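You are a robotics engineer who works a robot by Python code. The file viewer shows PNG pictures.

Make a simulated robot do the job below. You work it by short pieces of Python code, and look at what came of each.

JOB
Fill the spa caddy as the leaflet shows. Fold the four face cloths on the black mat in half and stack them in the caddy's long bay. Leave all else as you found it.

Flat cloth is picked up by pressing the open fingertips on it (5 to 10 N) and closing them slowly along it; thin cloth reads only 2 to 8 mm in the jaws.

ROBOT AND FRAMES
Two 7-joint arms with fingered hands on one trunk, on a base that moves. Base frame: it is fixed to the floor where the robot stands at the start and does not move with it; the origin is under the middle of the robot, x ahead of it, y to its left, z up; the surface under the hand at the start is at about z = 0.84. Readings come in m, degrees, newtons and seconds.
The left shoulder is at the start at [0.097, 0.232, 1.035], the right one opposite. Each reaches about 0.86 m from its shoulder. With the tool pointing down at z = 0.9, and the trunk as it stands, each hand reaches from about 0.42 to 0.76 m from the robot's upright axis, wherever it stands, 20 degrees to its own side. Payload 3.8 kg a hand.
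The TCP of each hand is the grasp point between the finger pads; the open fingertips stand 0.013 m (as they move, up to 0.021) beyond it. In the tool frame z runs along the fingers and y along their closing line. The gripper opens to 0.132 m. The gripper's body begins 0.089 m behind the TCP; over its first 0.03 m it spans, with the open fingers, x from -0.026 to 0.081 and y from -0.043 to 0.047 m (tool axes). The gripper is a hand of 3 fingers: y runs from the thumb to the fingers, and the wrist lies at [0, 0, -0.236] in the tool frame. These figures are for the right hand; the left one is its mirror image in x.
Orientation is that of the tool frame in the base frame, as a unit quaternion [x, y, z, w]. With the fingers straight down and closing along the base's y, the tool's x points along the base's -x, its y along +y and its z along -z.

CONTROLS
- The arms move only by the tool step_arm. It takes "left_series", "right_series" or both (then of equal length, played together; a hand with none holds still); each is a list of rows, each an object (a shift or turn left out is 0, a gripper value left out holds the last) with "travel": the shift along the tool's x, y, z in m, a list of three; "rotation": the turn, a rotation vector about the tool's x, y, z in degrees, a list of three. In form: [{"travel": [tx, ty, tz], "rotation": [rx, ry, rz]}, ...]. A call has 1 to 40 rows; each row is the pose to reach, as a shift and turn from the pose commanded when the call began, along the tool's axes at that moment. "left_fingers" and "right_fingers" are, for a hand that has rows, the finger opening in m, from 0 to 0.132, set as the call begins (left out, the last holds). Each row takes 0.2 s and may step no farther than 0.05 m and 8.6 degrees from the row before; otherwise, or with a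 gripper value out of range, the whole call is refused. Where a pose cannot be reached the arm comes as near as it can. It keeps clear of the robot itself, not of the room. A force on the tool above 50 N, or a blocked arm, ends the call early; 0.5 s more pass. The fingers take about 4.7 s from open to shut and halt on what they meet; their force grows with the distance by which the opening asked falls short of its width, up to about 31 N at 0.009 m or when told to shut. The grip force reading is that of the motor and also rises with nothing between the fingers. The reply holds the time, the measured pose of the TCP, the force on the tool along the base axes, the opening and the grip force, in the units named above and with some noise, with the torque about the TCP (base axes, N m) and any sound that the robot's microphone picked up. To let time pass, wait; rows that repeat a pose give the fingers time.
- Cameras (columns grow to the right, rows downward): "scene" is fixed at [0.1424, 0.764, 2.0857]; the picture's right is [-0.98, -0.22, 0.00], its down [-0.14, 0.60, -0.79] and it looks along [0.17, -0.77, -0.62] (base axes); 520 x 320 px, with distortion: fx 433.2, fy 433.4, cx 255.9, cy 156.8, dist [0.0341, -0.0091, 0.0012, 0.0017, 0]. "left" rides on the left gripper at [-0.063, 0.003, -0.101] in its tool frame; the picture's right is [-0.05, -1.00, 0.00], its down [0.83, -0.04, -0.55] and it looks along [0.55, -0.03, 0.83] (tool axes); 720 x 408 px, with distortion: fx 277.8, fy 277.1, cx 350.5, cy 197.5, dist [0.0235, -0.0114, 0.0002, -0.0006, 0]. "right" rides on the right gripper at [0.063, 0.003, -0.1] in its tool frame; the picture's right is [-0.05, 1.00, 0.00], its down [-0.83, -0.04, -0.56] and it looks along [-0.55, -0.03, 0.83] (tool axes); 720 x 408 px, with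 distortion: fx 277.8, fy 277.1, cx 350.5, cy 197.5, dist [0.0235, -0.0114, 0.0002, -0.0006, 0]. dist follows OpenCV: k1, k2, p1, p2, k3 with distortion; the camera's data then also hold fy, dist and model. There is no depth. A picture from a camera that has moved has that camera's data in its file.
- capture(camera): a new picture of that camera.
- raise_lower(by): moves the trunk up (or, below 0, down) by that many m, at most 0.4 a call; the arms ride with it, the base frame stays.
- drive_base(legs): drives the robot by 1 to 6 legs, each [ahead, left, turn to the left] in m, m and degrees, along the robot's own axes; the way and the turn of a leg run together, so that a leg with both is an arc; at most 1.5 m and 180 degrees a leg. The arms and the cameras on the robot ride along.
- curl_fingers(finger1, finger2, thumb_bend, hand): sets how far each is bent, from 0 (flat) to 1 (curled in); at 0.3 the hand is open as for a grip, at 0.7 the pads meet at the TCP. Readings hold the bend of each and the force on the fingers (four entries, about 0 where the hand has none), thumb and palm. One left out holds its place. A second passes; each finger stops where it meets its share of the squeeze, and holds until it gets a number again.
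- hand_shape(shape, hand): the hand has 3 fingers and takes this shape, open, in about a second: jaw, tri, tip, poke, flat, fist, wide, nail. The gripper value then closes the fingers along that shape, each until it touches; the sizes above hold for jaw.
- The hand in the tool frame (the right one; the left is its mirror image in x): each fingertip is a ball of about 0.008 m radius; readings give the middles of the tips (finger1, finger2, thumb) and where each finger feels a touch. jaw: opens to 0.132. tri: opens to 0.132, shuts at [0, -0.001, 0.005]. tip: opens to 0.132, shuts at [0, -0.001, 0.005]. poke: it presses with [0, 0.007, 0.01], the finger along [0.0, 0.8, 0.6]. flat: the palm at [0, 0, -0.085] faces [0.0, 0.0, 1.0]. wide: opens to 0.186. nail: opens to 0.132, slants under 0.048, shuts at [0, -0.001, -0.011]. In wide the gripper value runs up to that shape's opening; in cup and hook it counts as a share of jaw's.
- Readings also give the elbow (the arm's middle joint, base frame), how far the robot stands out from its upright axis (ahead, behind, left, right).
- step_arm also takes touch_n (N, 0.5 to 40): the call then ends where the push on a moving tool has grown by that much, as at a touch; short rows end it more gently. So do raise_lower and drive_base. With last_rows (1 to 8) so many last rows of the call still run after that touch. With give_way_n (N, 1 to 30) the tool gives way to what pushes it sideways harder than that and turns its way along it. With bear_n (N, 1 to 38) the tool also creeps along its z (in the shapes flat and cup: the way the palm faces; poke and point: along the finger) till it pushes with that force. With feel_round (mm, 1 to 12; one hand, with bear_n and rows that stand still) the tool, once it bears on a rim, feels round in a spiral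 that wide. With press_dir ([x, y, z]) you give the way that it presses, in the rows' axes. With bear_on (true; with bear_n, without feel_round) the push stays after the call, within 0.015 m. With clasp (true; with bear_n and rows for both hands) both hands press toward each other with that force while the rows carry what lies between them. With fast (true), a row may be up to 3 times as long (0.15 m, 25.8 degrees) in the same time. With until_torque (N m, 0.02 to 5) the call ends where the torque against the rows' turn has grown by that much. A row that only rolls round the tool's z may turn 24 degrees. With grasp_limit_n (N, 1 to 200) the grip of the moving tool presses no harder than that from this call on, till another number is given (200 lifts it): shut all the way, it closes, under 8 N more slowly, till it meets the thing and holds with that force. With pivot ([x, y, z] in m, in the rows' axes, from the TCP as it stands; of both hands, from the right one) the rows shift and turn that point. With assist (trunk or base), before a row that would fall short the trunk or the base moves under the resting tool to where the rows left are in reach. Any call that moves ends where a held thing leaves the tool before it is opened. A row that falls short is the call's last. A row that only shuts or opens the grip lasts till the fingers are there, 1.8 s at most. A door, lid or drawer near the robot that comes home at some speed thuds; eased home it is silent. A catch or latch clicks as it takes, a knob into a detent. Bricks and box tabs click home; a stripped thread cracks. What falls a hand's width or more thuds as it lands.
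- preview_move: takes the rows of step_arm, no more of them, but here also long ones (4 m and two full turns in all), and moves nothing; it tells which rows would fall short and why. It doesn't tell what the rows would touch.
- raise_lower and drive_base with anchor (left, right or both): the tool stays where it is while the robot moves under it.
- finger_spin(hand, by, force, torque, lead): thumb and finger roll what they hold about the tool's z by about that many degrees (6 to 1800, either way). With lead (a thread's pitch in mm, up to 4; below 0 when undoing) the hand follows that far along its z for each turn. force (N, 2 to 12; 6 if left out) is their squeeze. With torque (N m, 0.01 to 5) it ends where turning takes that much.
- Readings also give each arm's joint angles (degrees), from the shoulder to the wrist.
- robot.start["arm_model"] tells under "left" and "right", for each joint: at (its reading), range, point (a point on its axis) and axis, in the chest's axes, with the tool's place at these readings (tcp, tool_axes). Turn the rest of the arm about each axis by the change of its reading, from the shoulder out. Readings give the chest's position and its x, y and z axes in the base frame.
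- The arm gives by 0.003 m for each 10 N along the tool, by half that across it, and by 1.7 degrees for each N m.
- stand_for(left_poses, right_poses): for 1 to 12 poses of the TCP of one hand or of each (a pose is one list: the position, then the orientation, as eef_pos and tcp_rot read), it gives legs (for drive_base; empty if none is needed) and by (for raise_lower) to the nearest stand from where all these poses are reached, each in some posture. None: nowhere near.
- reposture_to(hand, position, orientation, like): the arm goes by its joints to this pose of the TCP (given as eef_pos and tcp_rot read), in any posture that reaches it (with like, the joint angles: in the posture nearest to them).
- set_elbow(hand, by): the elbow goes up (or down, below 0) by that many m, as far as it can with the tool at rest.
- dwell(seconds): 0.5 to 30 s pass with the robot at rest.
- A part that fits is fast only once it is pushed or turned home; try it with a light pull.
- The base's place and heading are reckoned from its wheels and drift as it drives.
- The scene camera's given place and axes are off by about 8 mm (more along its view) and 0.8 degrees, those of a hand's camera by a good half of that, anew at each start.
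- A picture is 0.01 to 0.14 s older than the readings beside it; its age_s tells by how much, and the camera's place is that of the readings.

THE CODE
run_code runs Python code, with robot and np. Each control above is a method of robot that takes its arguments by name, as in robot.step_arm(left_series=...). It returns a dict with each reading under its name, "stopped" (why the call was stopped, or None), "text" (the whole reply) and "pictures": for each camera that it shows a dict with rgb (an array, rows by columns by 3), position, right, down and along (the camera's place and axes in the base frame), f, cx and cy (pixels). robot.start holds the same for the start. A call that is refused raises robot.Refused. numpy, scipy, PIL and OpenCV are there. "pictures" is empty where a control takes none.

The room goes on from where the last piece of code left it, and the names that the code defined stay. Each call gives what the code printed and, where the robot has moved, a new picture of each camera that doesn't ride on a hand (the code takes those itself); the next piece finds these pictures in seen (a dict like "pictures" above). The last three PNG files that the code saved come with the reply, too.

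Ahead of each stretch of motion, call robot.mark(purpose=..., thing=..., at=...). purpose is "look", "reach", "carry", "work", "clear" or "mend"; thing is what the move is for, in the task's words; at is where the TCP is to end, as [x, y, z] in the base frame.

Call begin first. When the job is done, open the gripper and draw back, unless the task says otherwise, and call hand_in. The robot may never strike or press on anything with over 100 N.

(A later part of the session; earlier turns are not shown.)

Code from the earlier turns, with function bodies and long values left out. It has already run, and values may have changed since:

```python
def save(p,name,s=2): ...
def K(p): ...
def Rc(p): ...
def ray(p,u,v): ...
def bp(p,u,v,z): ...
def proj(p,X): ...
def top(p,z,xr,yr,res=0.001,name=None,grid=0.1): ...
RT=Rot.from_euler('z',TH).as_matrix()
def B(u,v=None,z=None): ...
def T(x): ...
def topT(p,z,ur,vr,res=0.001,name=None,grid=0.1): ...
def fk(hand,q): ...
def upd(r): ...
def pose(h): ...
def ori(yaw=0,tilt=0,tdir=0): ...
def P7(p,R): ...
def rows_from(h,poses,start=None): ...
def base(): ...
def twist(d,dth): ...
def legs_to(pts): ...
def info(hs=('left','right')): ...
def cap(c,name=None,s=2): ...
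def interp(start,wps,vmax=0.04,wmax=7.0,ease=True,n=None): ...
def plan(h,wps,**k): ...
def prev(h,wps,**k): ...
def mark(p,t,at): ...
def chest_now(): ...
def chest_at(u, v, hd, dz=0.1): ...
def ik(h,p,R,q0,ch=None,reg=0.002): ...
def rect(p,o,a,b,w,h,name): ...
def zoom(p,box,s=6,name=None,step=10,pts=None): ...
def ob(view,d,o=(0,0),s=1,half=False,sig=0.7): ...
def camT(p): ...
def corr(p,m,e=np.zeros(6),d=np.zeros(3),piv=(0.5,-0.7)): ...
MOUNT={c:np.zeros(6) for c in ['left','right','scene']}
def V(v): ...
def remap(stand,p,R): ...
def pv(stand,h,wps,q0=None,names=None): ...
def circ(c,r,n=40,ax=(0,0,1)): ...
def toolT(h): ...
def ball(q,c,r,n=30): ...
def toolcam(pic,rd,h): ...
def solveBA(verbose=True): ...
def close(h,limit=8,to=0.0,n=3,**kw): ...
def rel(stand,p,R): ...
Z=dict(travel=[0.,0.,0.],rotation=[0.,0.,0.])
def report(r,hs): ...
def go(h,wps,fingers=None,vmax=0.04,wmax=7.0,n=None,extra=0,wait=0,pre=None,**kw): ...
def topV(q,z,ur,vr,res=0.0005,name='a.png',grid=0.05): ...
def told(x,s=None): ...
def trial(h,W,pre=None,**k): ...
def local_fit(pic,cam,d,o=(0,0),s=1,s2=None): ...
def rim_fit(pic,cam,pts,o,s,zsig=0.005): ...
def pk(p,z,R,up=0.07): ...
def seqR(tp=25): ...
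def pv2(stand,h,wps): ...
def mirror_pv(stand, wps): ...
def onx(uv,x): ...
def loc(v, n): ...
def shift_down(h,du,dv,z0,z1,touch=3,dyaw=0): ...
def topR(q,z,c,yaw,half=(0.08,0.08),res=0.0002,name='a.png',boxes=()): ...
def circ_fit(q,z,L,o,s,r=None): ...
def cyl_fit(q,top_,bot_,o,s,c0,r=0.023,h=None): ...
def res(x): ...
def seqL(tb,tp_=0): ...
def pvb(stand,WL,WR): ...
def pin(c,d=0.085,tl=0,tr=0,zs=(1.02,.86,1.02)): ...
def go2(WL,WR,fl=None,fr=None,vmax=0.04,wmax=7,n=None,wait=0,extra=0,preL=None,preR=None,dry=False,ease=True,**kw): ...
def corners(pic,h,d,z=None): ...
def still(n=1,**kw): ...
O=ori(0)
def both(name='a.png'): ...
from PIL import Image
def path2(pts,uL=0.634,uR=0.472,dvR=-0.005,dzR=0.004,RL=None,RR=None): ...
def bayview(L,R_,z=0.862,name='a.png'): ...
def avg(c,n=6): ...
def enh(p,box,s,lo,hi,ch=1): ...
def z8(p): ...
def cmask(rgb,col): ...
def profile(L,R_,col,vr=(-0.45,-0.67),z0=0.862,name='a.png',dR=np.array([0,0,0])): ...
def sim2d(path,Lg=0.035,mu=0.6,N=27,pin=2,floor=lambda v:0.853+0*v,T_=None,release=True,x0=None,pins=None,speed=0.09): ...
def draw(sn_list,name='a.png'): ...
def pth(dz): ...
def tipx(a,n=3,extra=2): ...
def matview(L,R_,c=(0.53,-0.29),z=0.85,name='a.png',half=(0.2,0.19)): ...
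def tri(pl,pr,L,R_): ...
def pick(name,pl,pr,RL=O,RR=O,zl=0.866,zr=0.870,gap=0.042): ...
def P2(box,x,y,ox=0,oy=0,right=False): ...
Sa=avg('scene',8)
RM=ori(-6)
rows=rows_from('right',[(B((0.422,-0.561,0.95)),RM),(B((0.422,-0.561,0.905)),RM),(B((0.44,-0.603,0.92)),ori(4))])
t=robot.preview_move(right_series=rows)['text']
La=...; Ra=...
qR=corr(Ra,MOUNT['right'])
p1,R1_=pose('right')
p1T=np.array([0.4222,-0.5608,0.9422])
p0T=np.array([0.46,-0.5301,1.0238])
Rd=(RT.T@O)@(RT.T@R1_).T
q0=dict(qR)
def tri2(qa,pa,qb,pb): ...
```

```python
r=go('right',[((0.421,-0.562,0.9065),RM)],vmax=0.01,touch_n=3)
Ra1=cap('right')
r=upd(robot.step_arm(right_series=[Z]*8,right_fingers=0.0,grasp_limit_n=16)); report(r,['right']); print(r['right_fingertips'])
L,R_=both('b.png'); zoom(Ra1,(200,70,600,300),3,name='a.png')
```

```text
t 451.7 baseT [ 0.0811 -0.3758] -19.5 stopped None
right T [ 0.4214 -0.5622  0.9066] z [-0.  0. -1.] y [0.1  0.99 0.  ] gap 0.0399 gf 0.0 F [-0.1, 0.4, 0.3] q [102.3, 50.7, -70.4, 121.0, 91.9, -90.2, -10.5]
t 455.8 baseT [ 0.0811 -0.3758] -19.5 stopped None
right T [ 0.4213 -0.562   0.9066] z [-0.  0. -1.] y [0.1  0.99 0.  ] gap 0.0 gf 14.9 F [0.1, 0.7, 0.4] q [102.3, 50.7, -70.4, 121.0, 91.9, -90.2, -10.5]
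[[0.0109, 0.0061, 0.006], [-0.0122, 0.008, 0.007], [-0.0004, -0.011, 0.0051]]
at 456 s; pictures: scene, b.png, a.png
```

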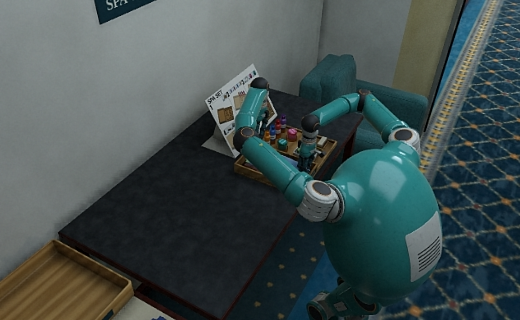

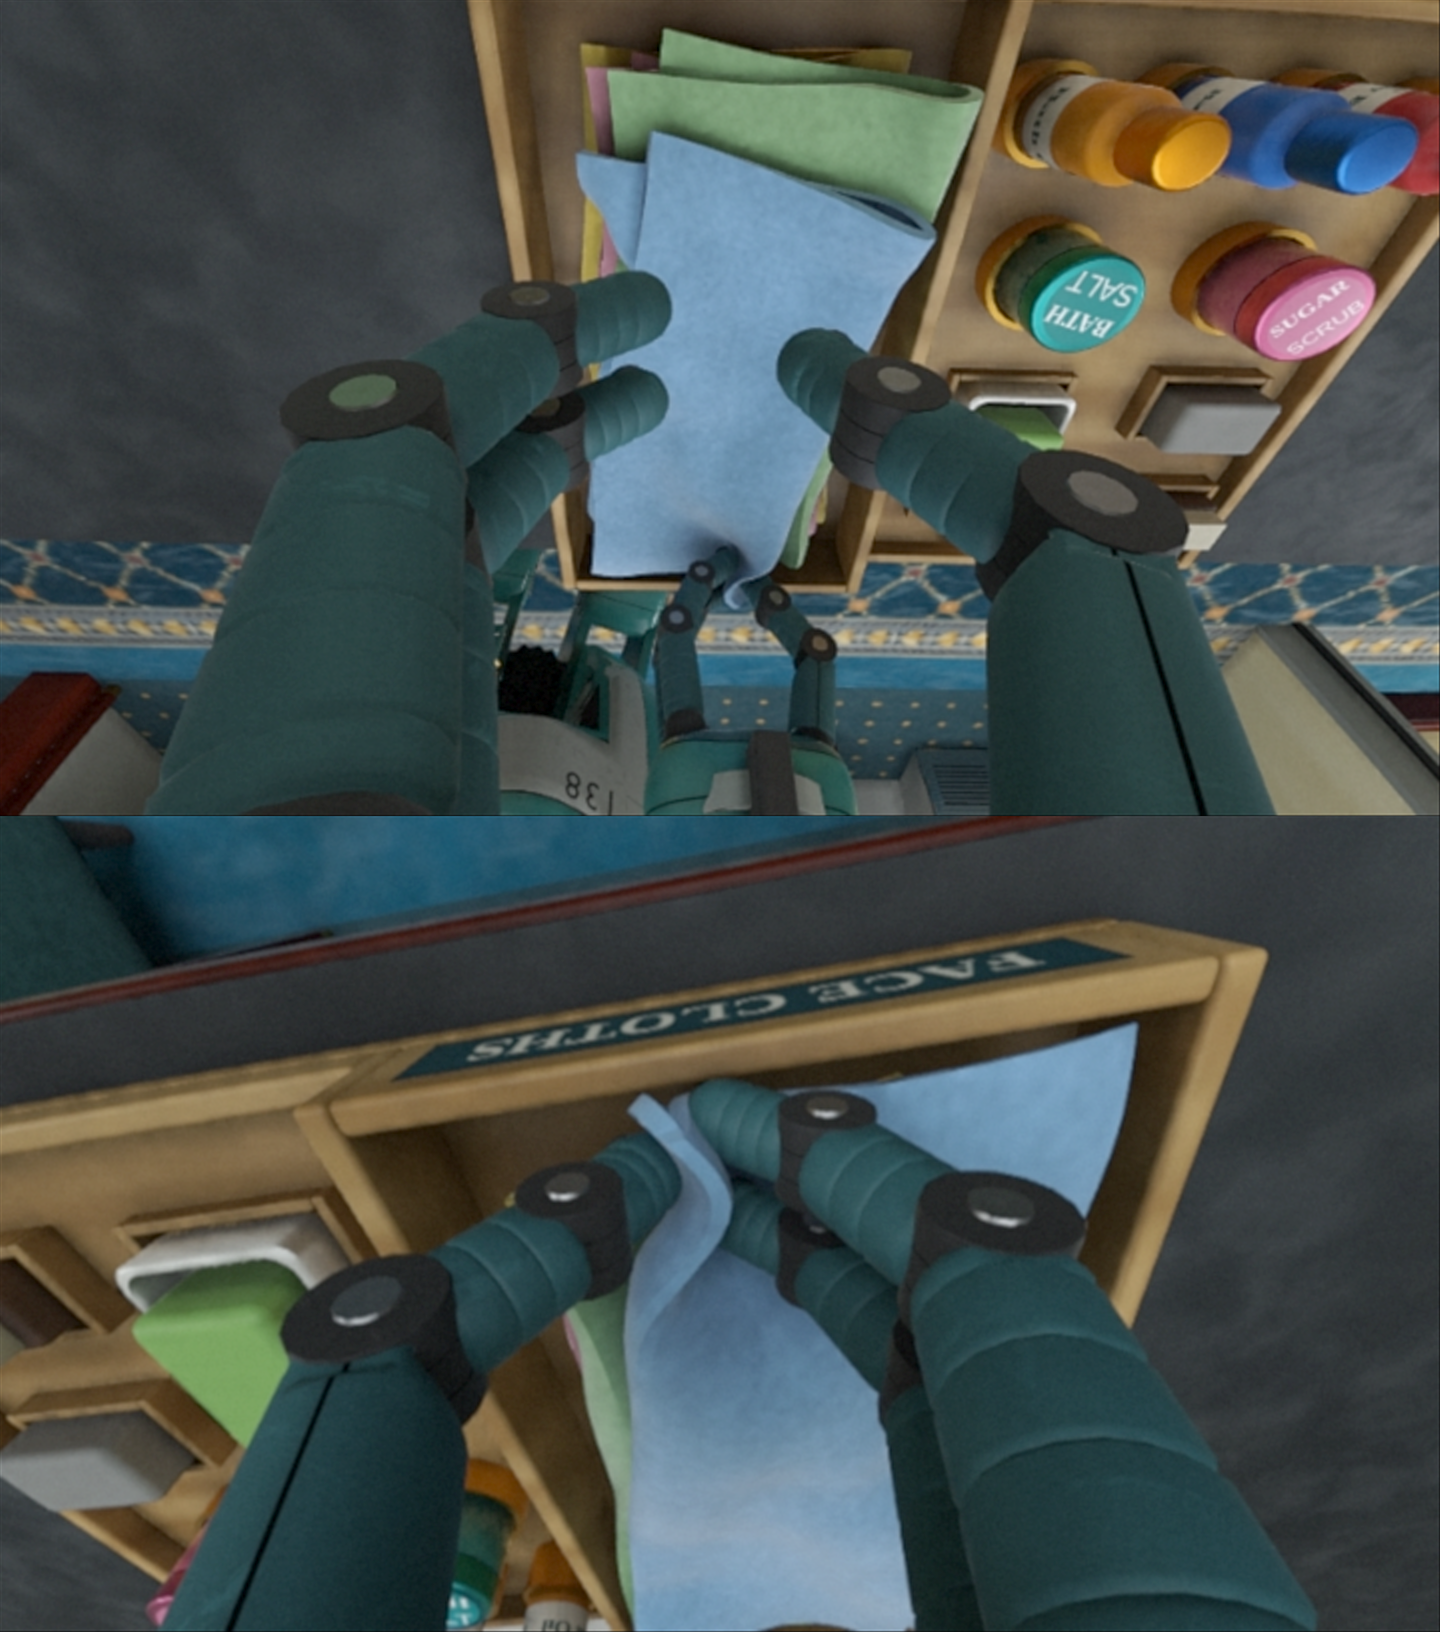

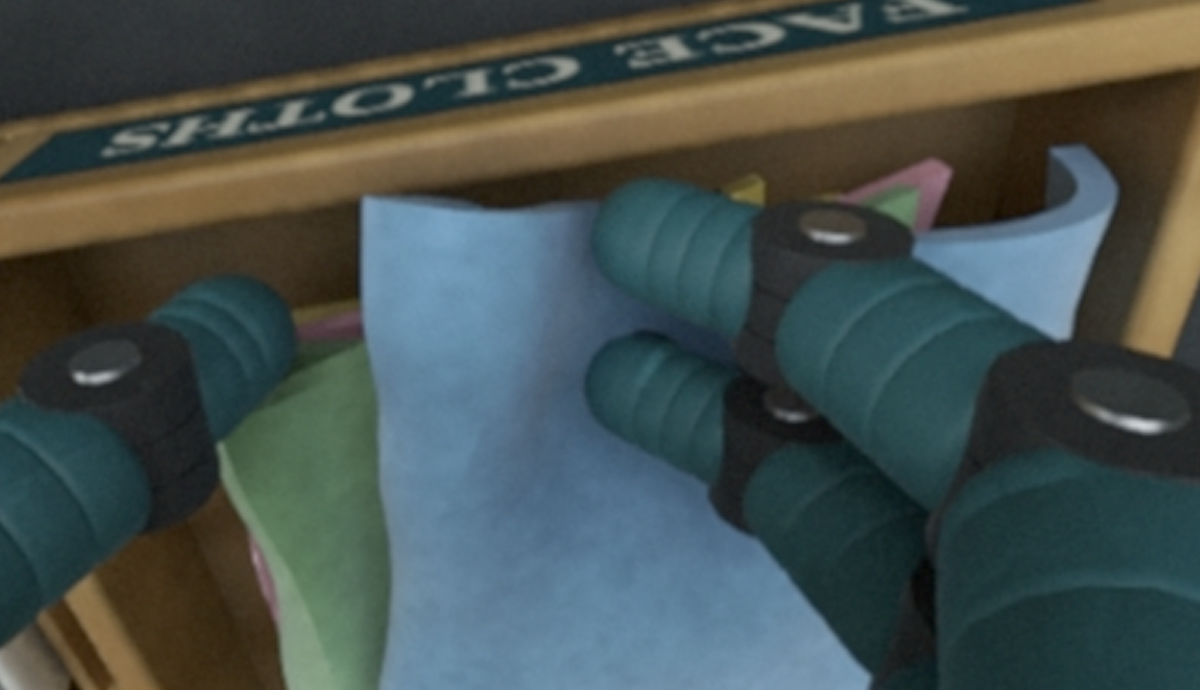

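```python
La=avg('left',3); Ra=avg('right',3); bayview(z8(La),z8(Ra),z=0.898,name='a.png')
info(['left','right'])
rows=rows_from('right',[(B((0.428,-0.570,0.921)),ori(-3)),(B((0.443,-0.588,0.926)),ori(2))])
print(robot.preview_move(right_series=rows)['text'][:200])
```

```text
t 455.8 baseT [ 0.0811 -0.3758] -19.5 stopped None
left T [ 0.6404 -0.5296  1.0194] z [-0.01 -0.   -1.  ] y [-0.  1. -0.] gap 0.0231 gf 0.0 F [-0.2, -0.5, -0.7] q [118.3, 36.0, -71.8, 63.4, -81.6, 99.3, -16.4]
right T [ 0.4213 -0.562   0.9066] z [-0.  0. -1.] y [0.1  0.99 0.  ] gap 0.0 gf 14.9 F [0.1, 0.7, 0.4] q [102.3, 50.7, -70.4, 121.0, 91.9, -90.2, -10.5]
every row is in reach
right fingertips at the last pose, as now bent (base frame): [[0.246, -0.681, 0.92], [0.27, -0.686, 0.919], [0.253, -0.701, 0.921]]
at 456 s; pictures: scene, a.png
```

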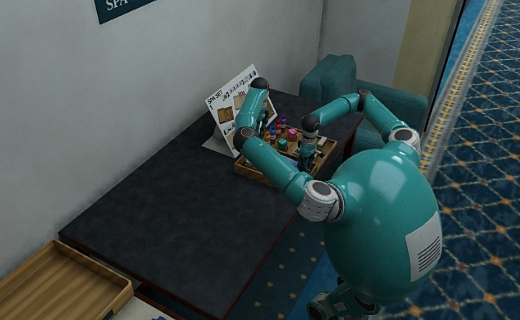

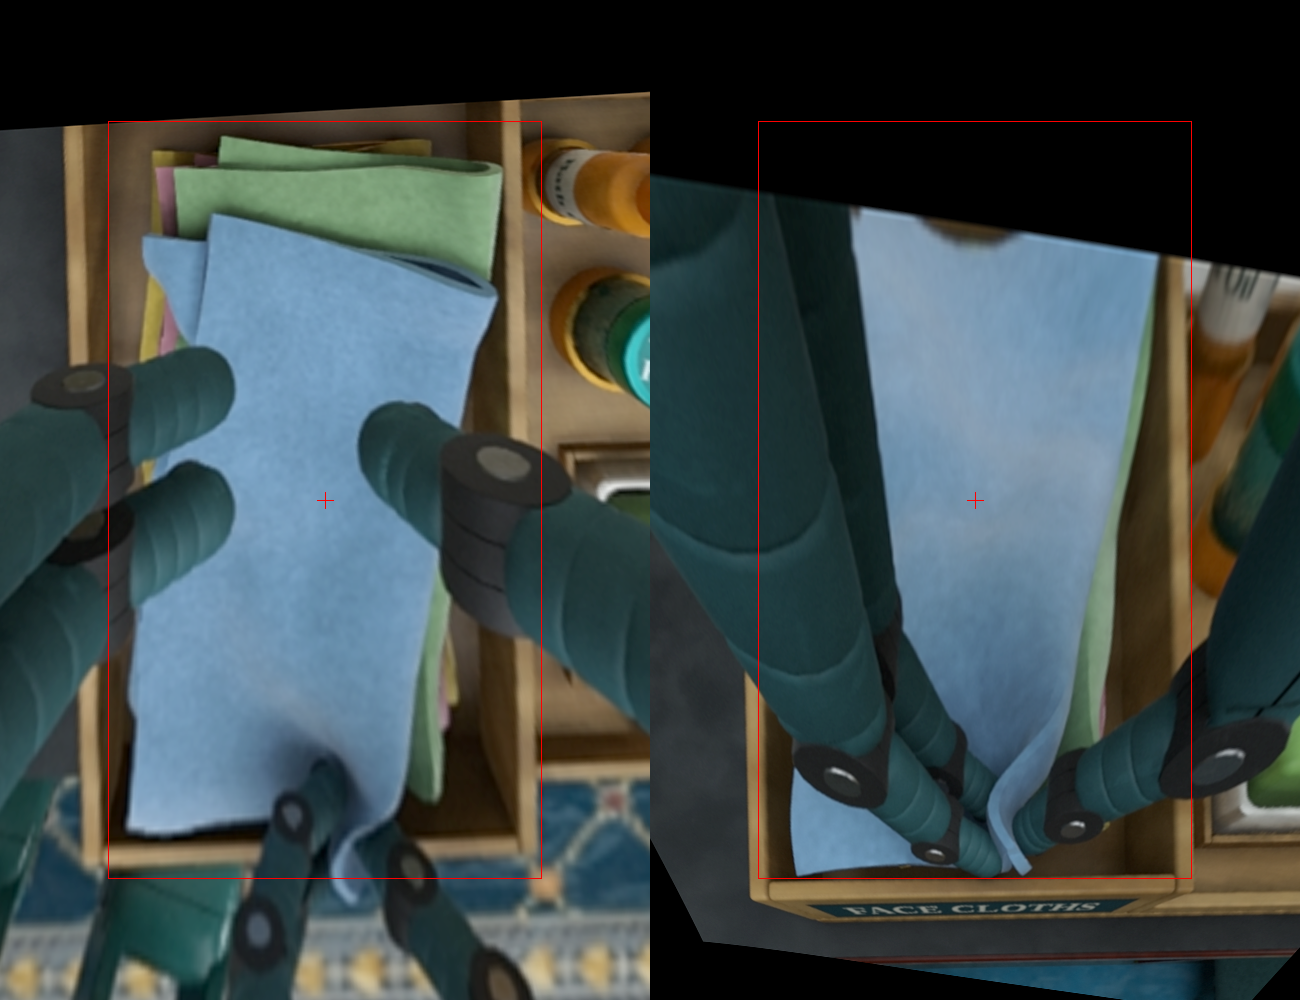

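```python
mark('mend','blue face cloth',(0.447,-0.574,0.919))
r=go('right',[((0.427,-0.566,0.916),ori(-6)),((0.446,-0.573,0.919),ori(-4))],vmax=0.005)
La=avg('left',3); Ra=avg('right',3); L,R_=both('b.png'); bayview(z8(La),z8(Ra),z=0.898,name='a.png')
```

```text
t 458.5 baseT [ 0.0811 -0.3758] -19.5 stopped None
right T [ 0.4457 -0.5735  0.9195] z [ 0. -0. -1.] y [ 0.08  1.   -0.  ] gap 0.0 gf 16.2 F [-0.3, 0.6, 0.0] q [103.4, 50.8, -69.5, 115.7, 93.1, -91.6, -17.1]
at 459 s; pictures: scene, b.png, a.png
```

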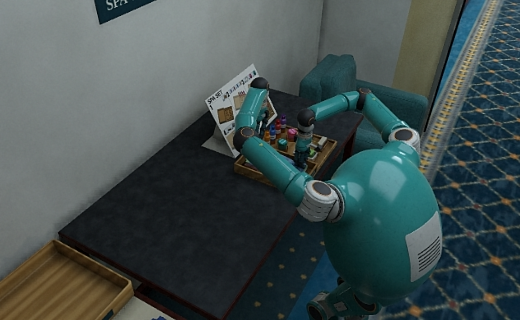

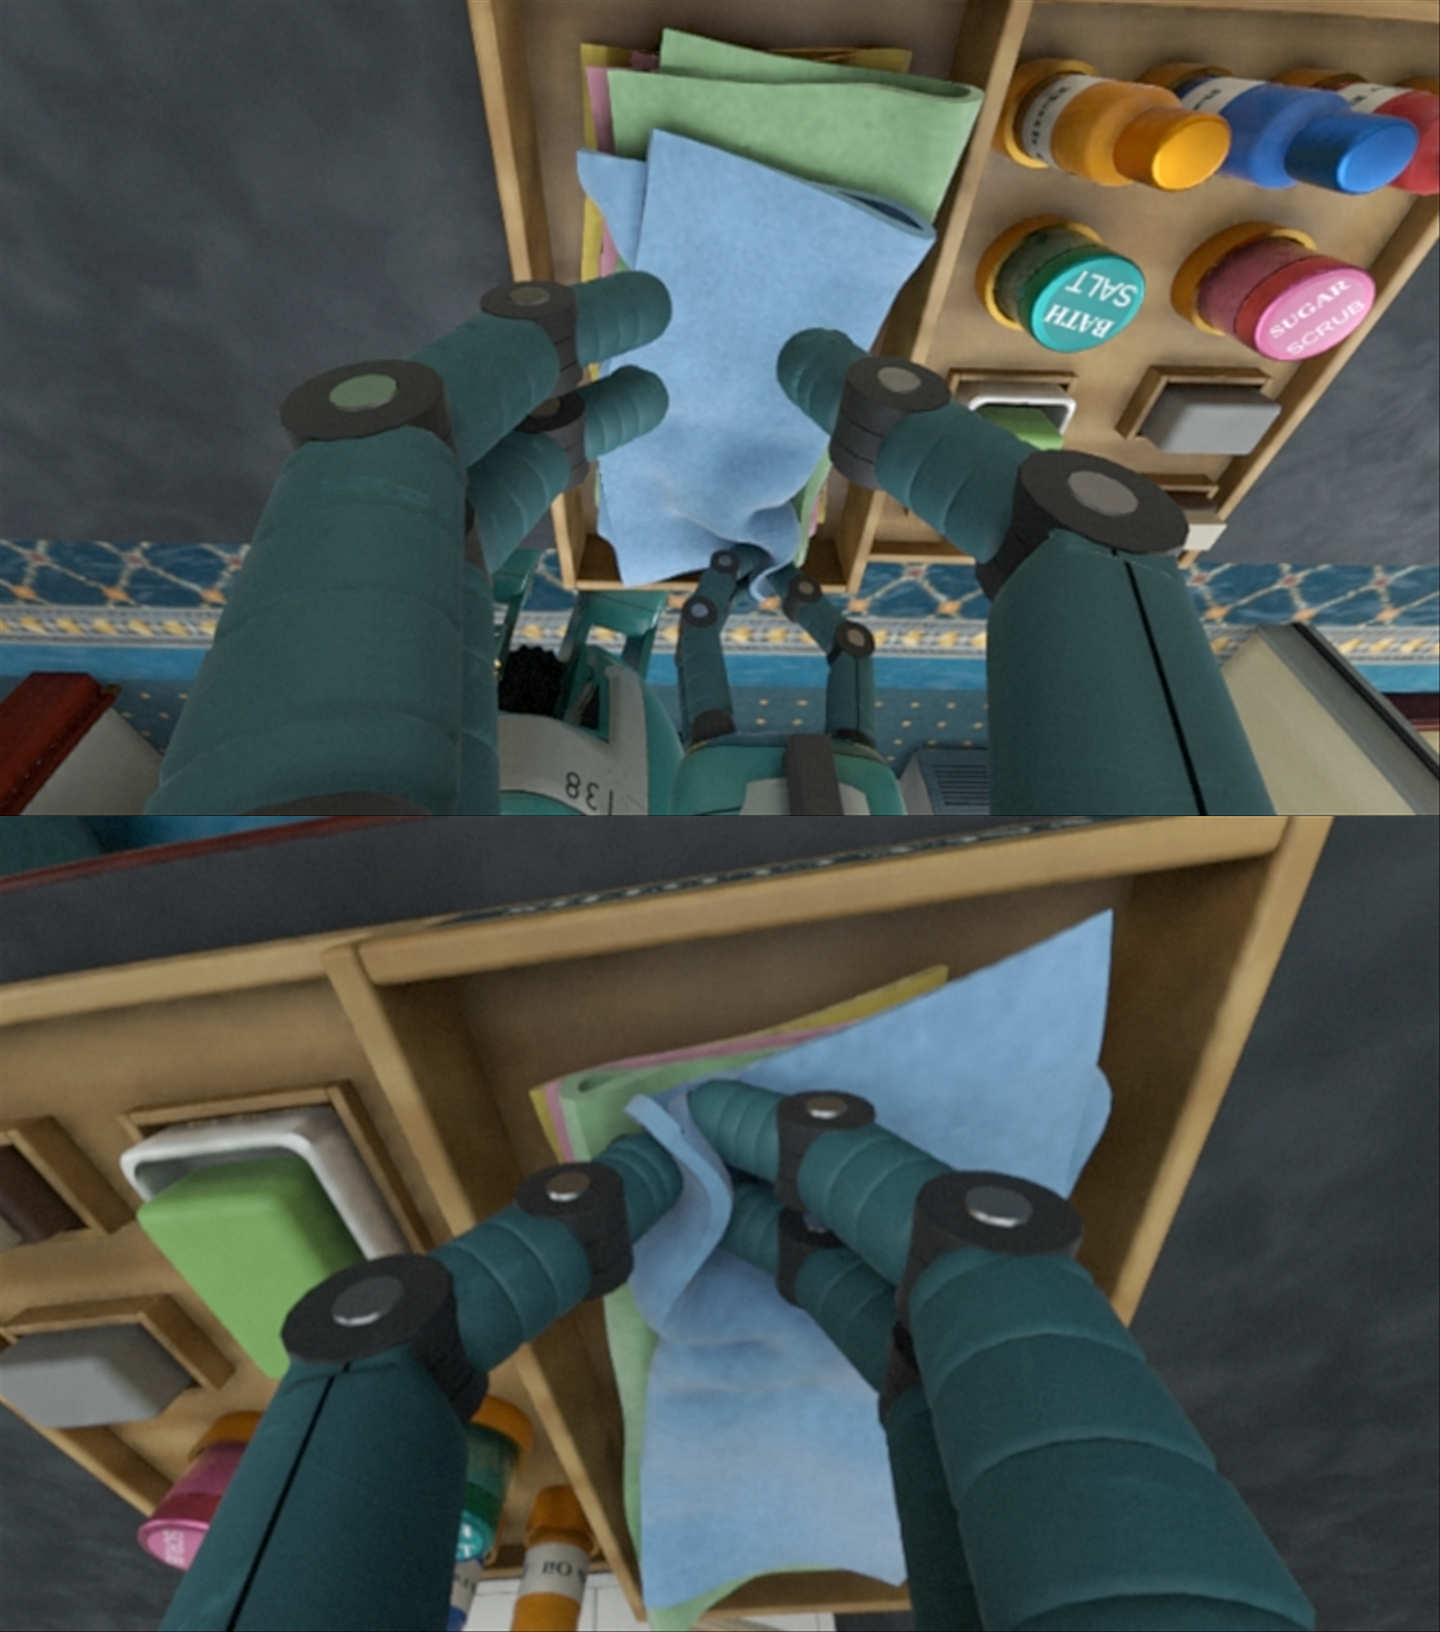

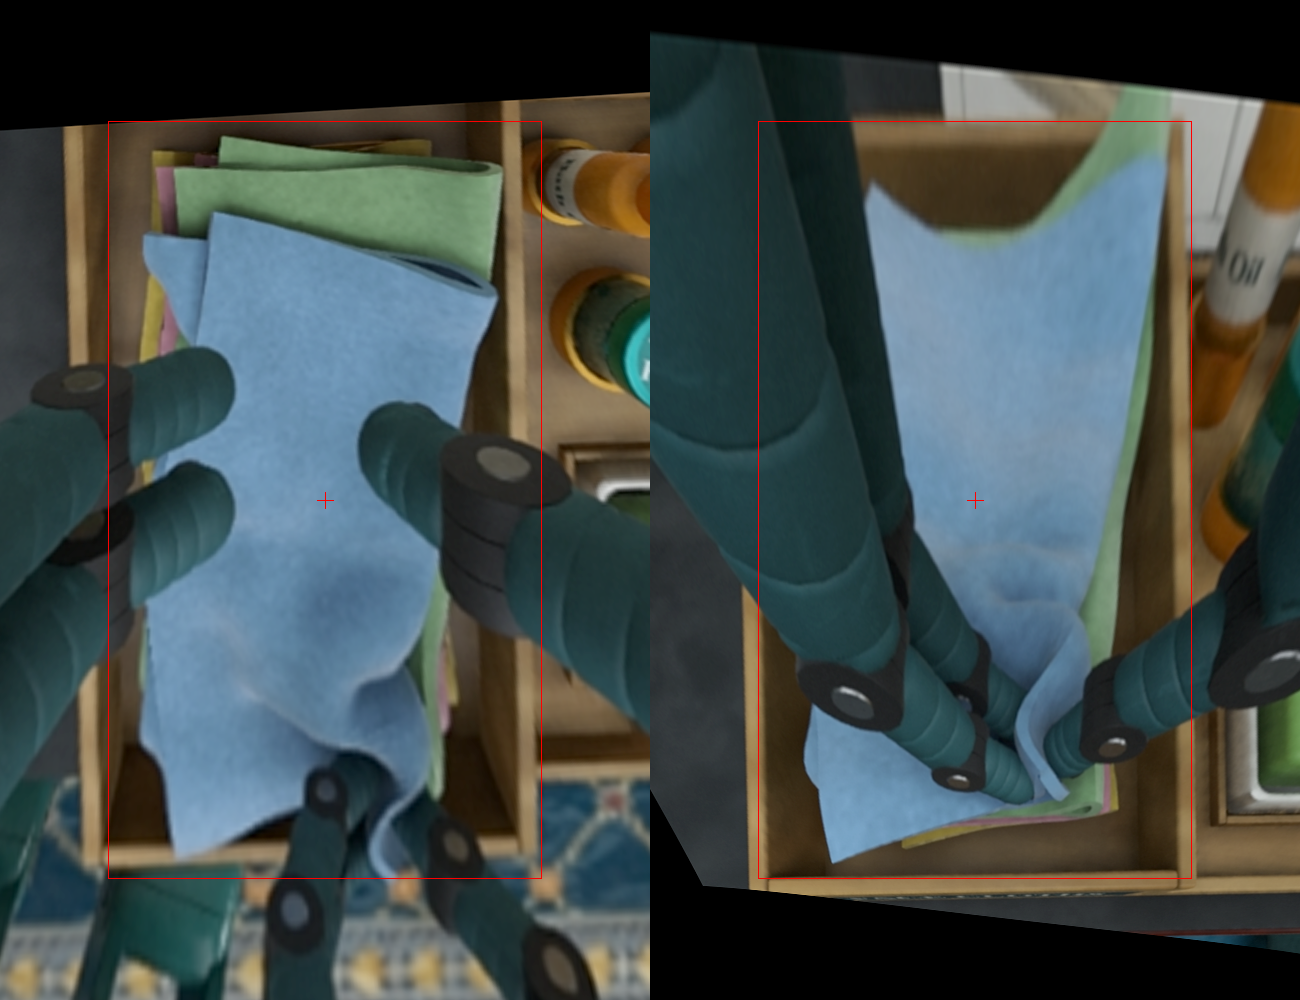

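```python
qL=corr(La,MOUNT['left'])
print('jar lid',tri2(qL,(1088/2,300/2),qR,(461/2,(1512-816)/2)))
print('orange cap',tri2(qL,(1188/2,151/2),q0,(452/2,(1466-816)/2)))
print('blue far fold',tri2(qL,(934/2,236/2),q0,(549/2,(1366-816)/2)))
RLm=ori(-10)
WL=[((0.628,-0.57,0.99),RLm),((0.618,-0.596,0.945),RLm),((0.618,-0.596,0.908),RLm)]
WR=[((0.438,-0.571,0.92),ori(-5)),((0.428,-0.568,0.921),ori(-6)),((0.423,-0.566,0.922),ori(-6))]
print(go2(WL,WR,vmax=0.02,dry=True))
```

```text
jar lid (array([ 0.6106, -0.6983,  0.897 ]), np.float64(0.0067))
orange cap (array([ 0.678 , -0.6687,  0.9456]), np.float64(0.0065))
blue far fold (array([ 0.64  , -0.6165,  0.9132]), np.float64(0.0067))
every row is in reach
left fingertips at the last pose, as now bent (base frame): [[0.442, -0.736, 0.903], [0.42, -0.726, 0.903], [0.413, -0.767, 0.904]]
right fingertips at the last pose, as now bent (base frame): [[0.235, -0.653, 0.916], [0.258, -0.66, 0.915], [0.24, -0.673, 0.917]]
at 459 s; pictures: scene
```

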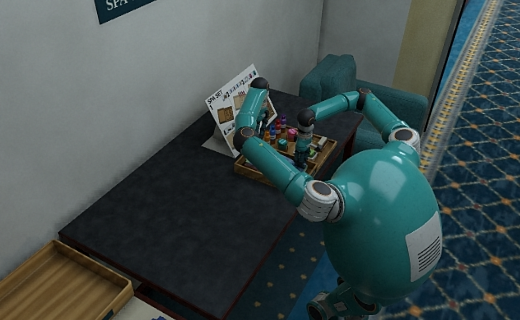

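```python
mark('mend','blue face cloth',(0.618,-0.596,0.908))
r=go2(WL[:2],WR,fl=0.045,vmax=0.018)
La=avg('left',3); Ra=avg('right',3); L,R_=both('b.png'); bayview(z8(La),z8(Ra),z=0.905,name='a.png')
```

```text
t 460.7 baseT [ 0.0811 -0.3758] -19.5 stopped None
left T [ 0.6181 -0.5962  0.945 ] z [ 0. -0. -1.] y [ 0.17  0.99 -0.  ] gap 0.0447 gf 0.0 F [-0.5, -0.6, -0.7] q [114.9, 23.9, -74.5, 55.7, -85.8, 92.6, -24.2]
right T [ 0.4231 -0.5659  0.9216] z [-0.  0. -1.] y [0.1 1.  0. ] gap 0.0 gf 15.6 F [-0.3, 0.4, -0.3] q [103.2, 51.5, -68.8, 120.5, 93.9, -91.5, -11.7]
at 461 s; pictures: scene, b.png, a.png
```

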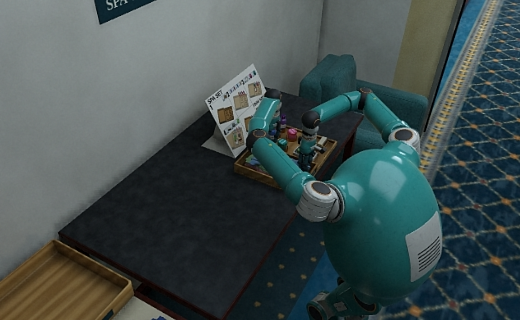

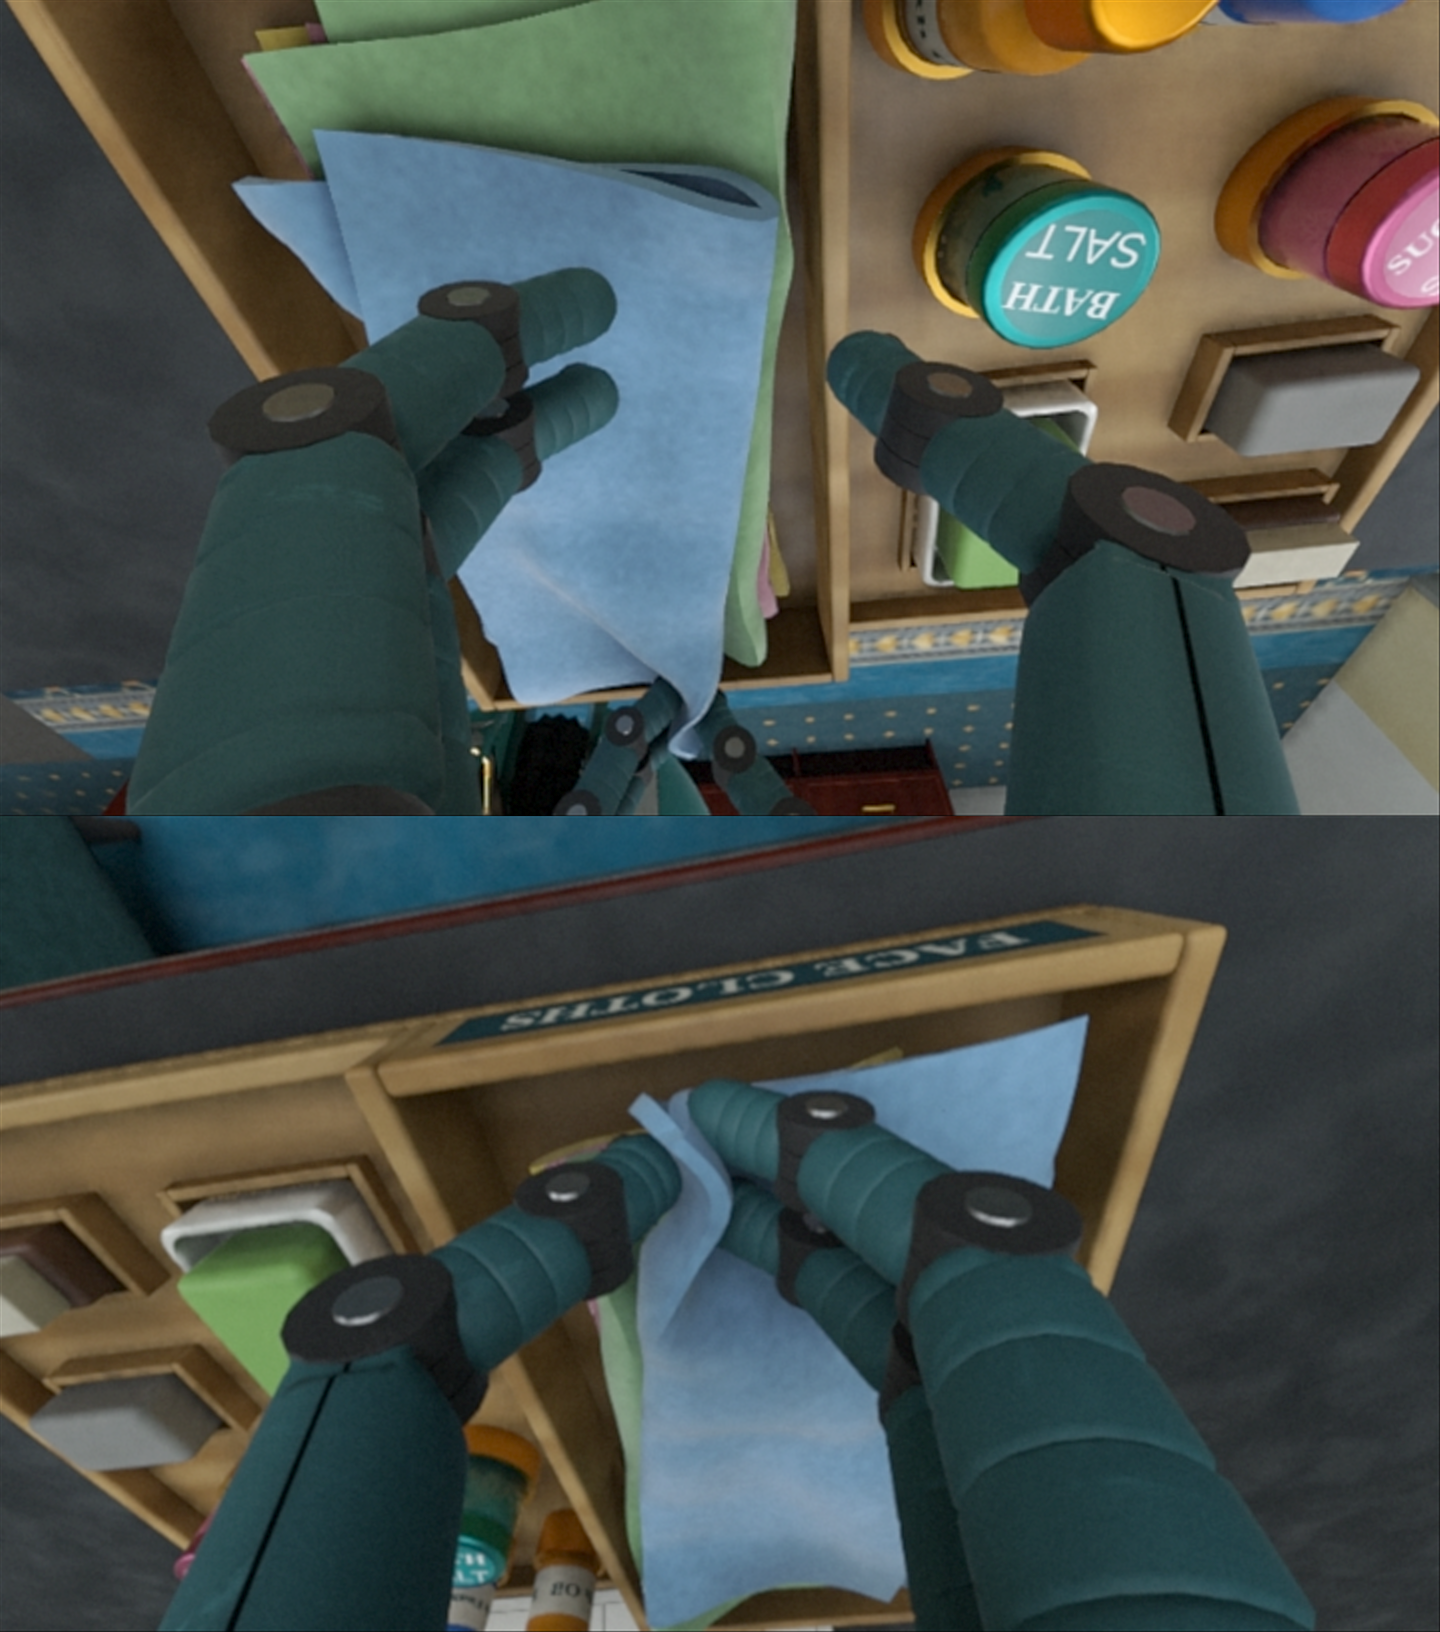

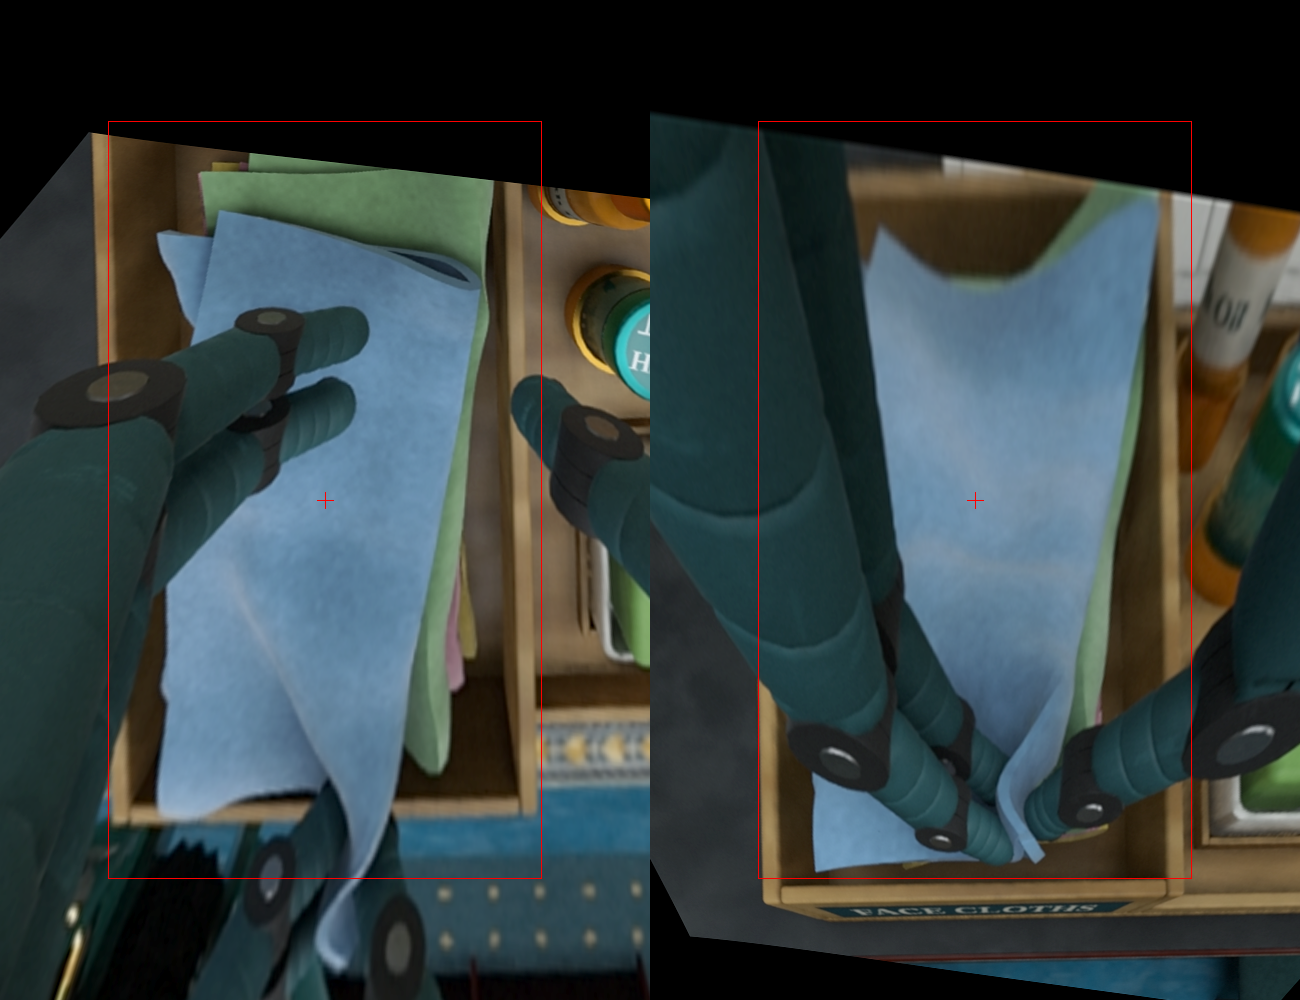

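```python
qL2=corr(La,MOUNT['left'])
a=np.array(zoom(z8(dict(rgb=qL['rgb'])),(390,70,490,150),7)); b=np.array(zoom(z8(La),(280,60,420,140),7))
Image.fromarray(np.hstack([a,b])).save('a.png')
print('apex',tri2(qL,(935/2,235/2),qL2,(779/2,210/2)))
print('top corner',tri2(qL,(653/2,129/2),qL2,(313/2,130/2)))
print('bottom corner',tri2(qL,(577/2,151/2),qL2,(232/2,185/2)))
print('green corner',tri2(qL,(608/2,70/2),qL2,(246/2,54/2)))
```

```text
apex (array([ 0.6415, -0.6128,  0.9138]), np.float64(0.0009))
top corner (array([ 0.6693, -0.507 ,  0.9017]), np.float64(0.0))
bottom corner (array([ 0.6596, -0.4791,  0.8986]), np.float64(0.0004))
green corner (array([ 0.6857, -0.4898,  0.8869]), np.float64(0.0006))
at 461 s; pictures: a.png
```

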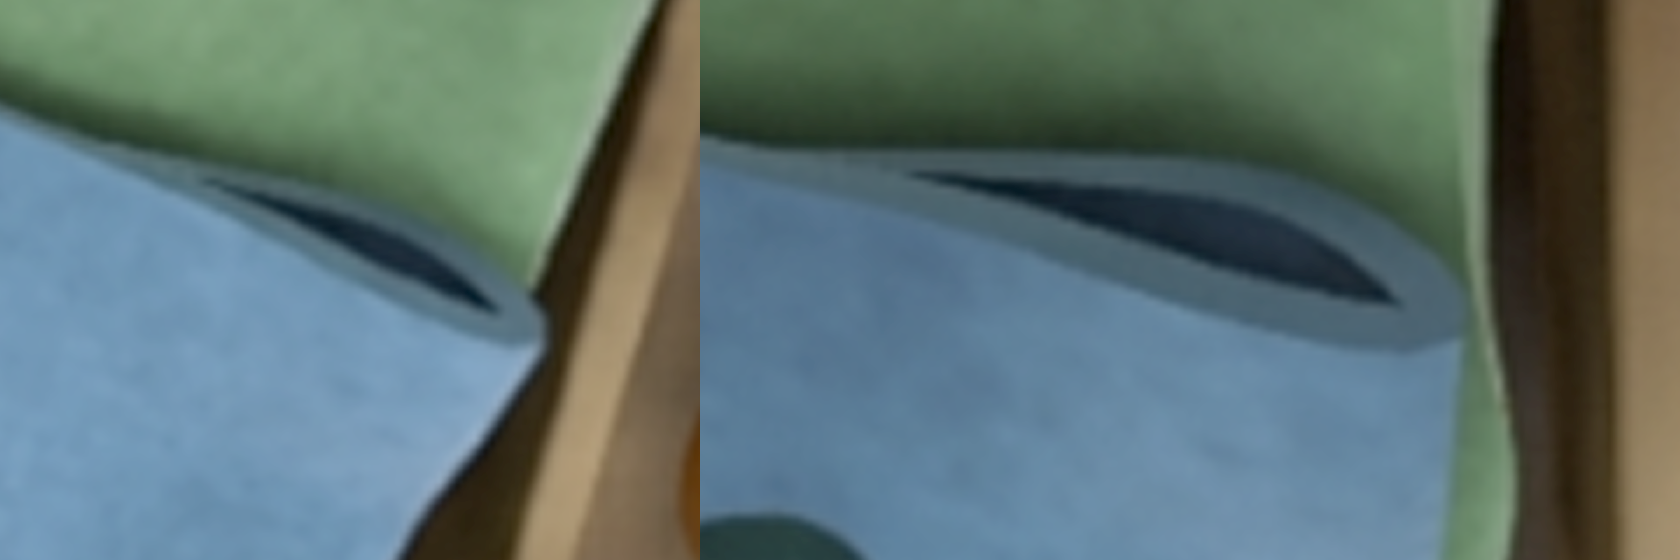

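```python
r=go('left',[((0.621,-0.597,0.9085),RLm)],fingers=0.04,vmax=0.01,touch_n=3)
L1=cap('left')
r=upd(robot.step_arm(left_series=[Z]*8,left_fingers=0.0,grasp_limit_n=18)); report(r,['left']); print(r['left_fingertips'])
L2=cap('left')
r=go2([((0.621,-0.590,0.938),RLm)],[((0.424,-0.562,0.942),ori(-6))],vmax=0.01)
L,R_=both('b.png')
Image.fromarray(np.hstack([np.array(zoom(L1,(230,50,470,270),3)),np.array(zoom(L2,(230,50,470,270),3))])).save('a.png')
```

```text
t 462.6 baseT [ 0.0811 -0.3758] -19.5 stopped None
left T [ 0.6214 -0.5967  0.9086] z [ 0. -0. -1.] y [ 0.17  0.99 -0.  ] gap 0.0395 gf 0.0 F [-0.3, -0.3, -0.6] q [111.9, 22.9, -75.8, 55.2, -87.5, 89.5, -24.7]
t 466.6 baseT [ 0.0811 -0.3758] -19.5 stopped None
left T [ 0.6212 -0.5968  0.9088] z [ 0. -0. -1.] y [ 0.17  0.99 -0.  ] gap 0.0 gf 18.0 F [-0.3, -0.2, -0.4] q [112.0, 22.9, -75.8, 55.2, -87.5, 89.5, -24.6]
[[-0.0125, 0.009, 0.0058], [0.0122, -0.0029, 0.0021], [-0.0005, -0.0064, 0.0034]]
t 468.0 baseT [ 0.0811 -0.3758] -19.5 stopped None
left T [ 0.6215 -0.5901  0.9377] z [-0.  0. -1.] y [0.18 0.98 0.  ] gap 0.0 gf 18.0 F [-0.5, -0.3, -0.9] q [114.1, 24.5, -74.8, 56.0, -86.0, 92.4, -25.1]
right T [ 0.4236 -0.5621  0.9421] z [ 0. -0. -1.] y [ 0.11  0.99 -0.  ] gap 0.0 gf 16.5 F [-0.3, 0.5, 0.0] q [105.5, 51.1, -67.4, 120.0, 96.3, -93.3, -10.7]
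at 468 s; pictures: scene, b.png, a.png
```

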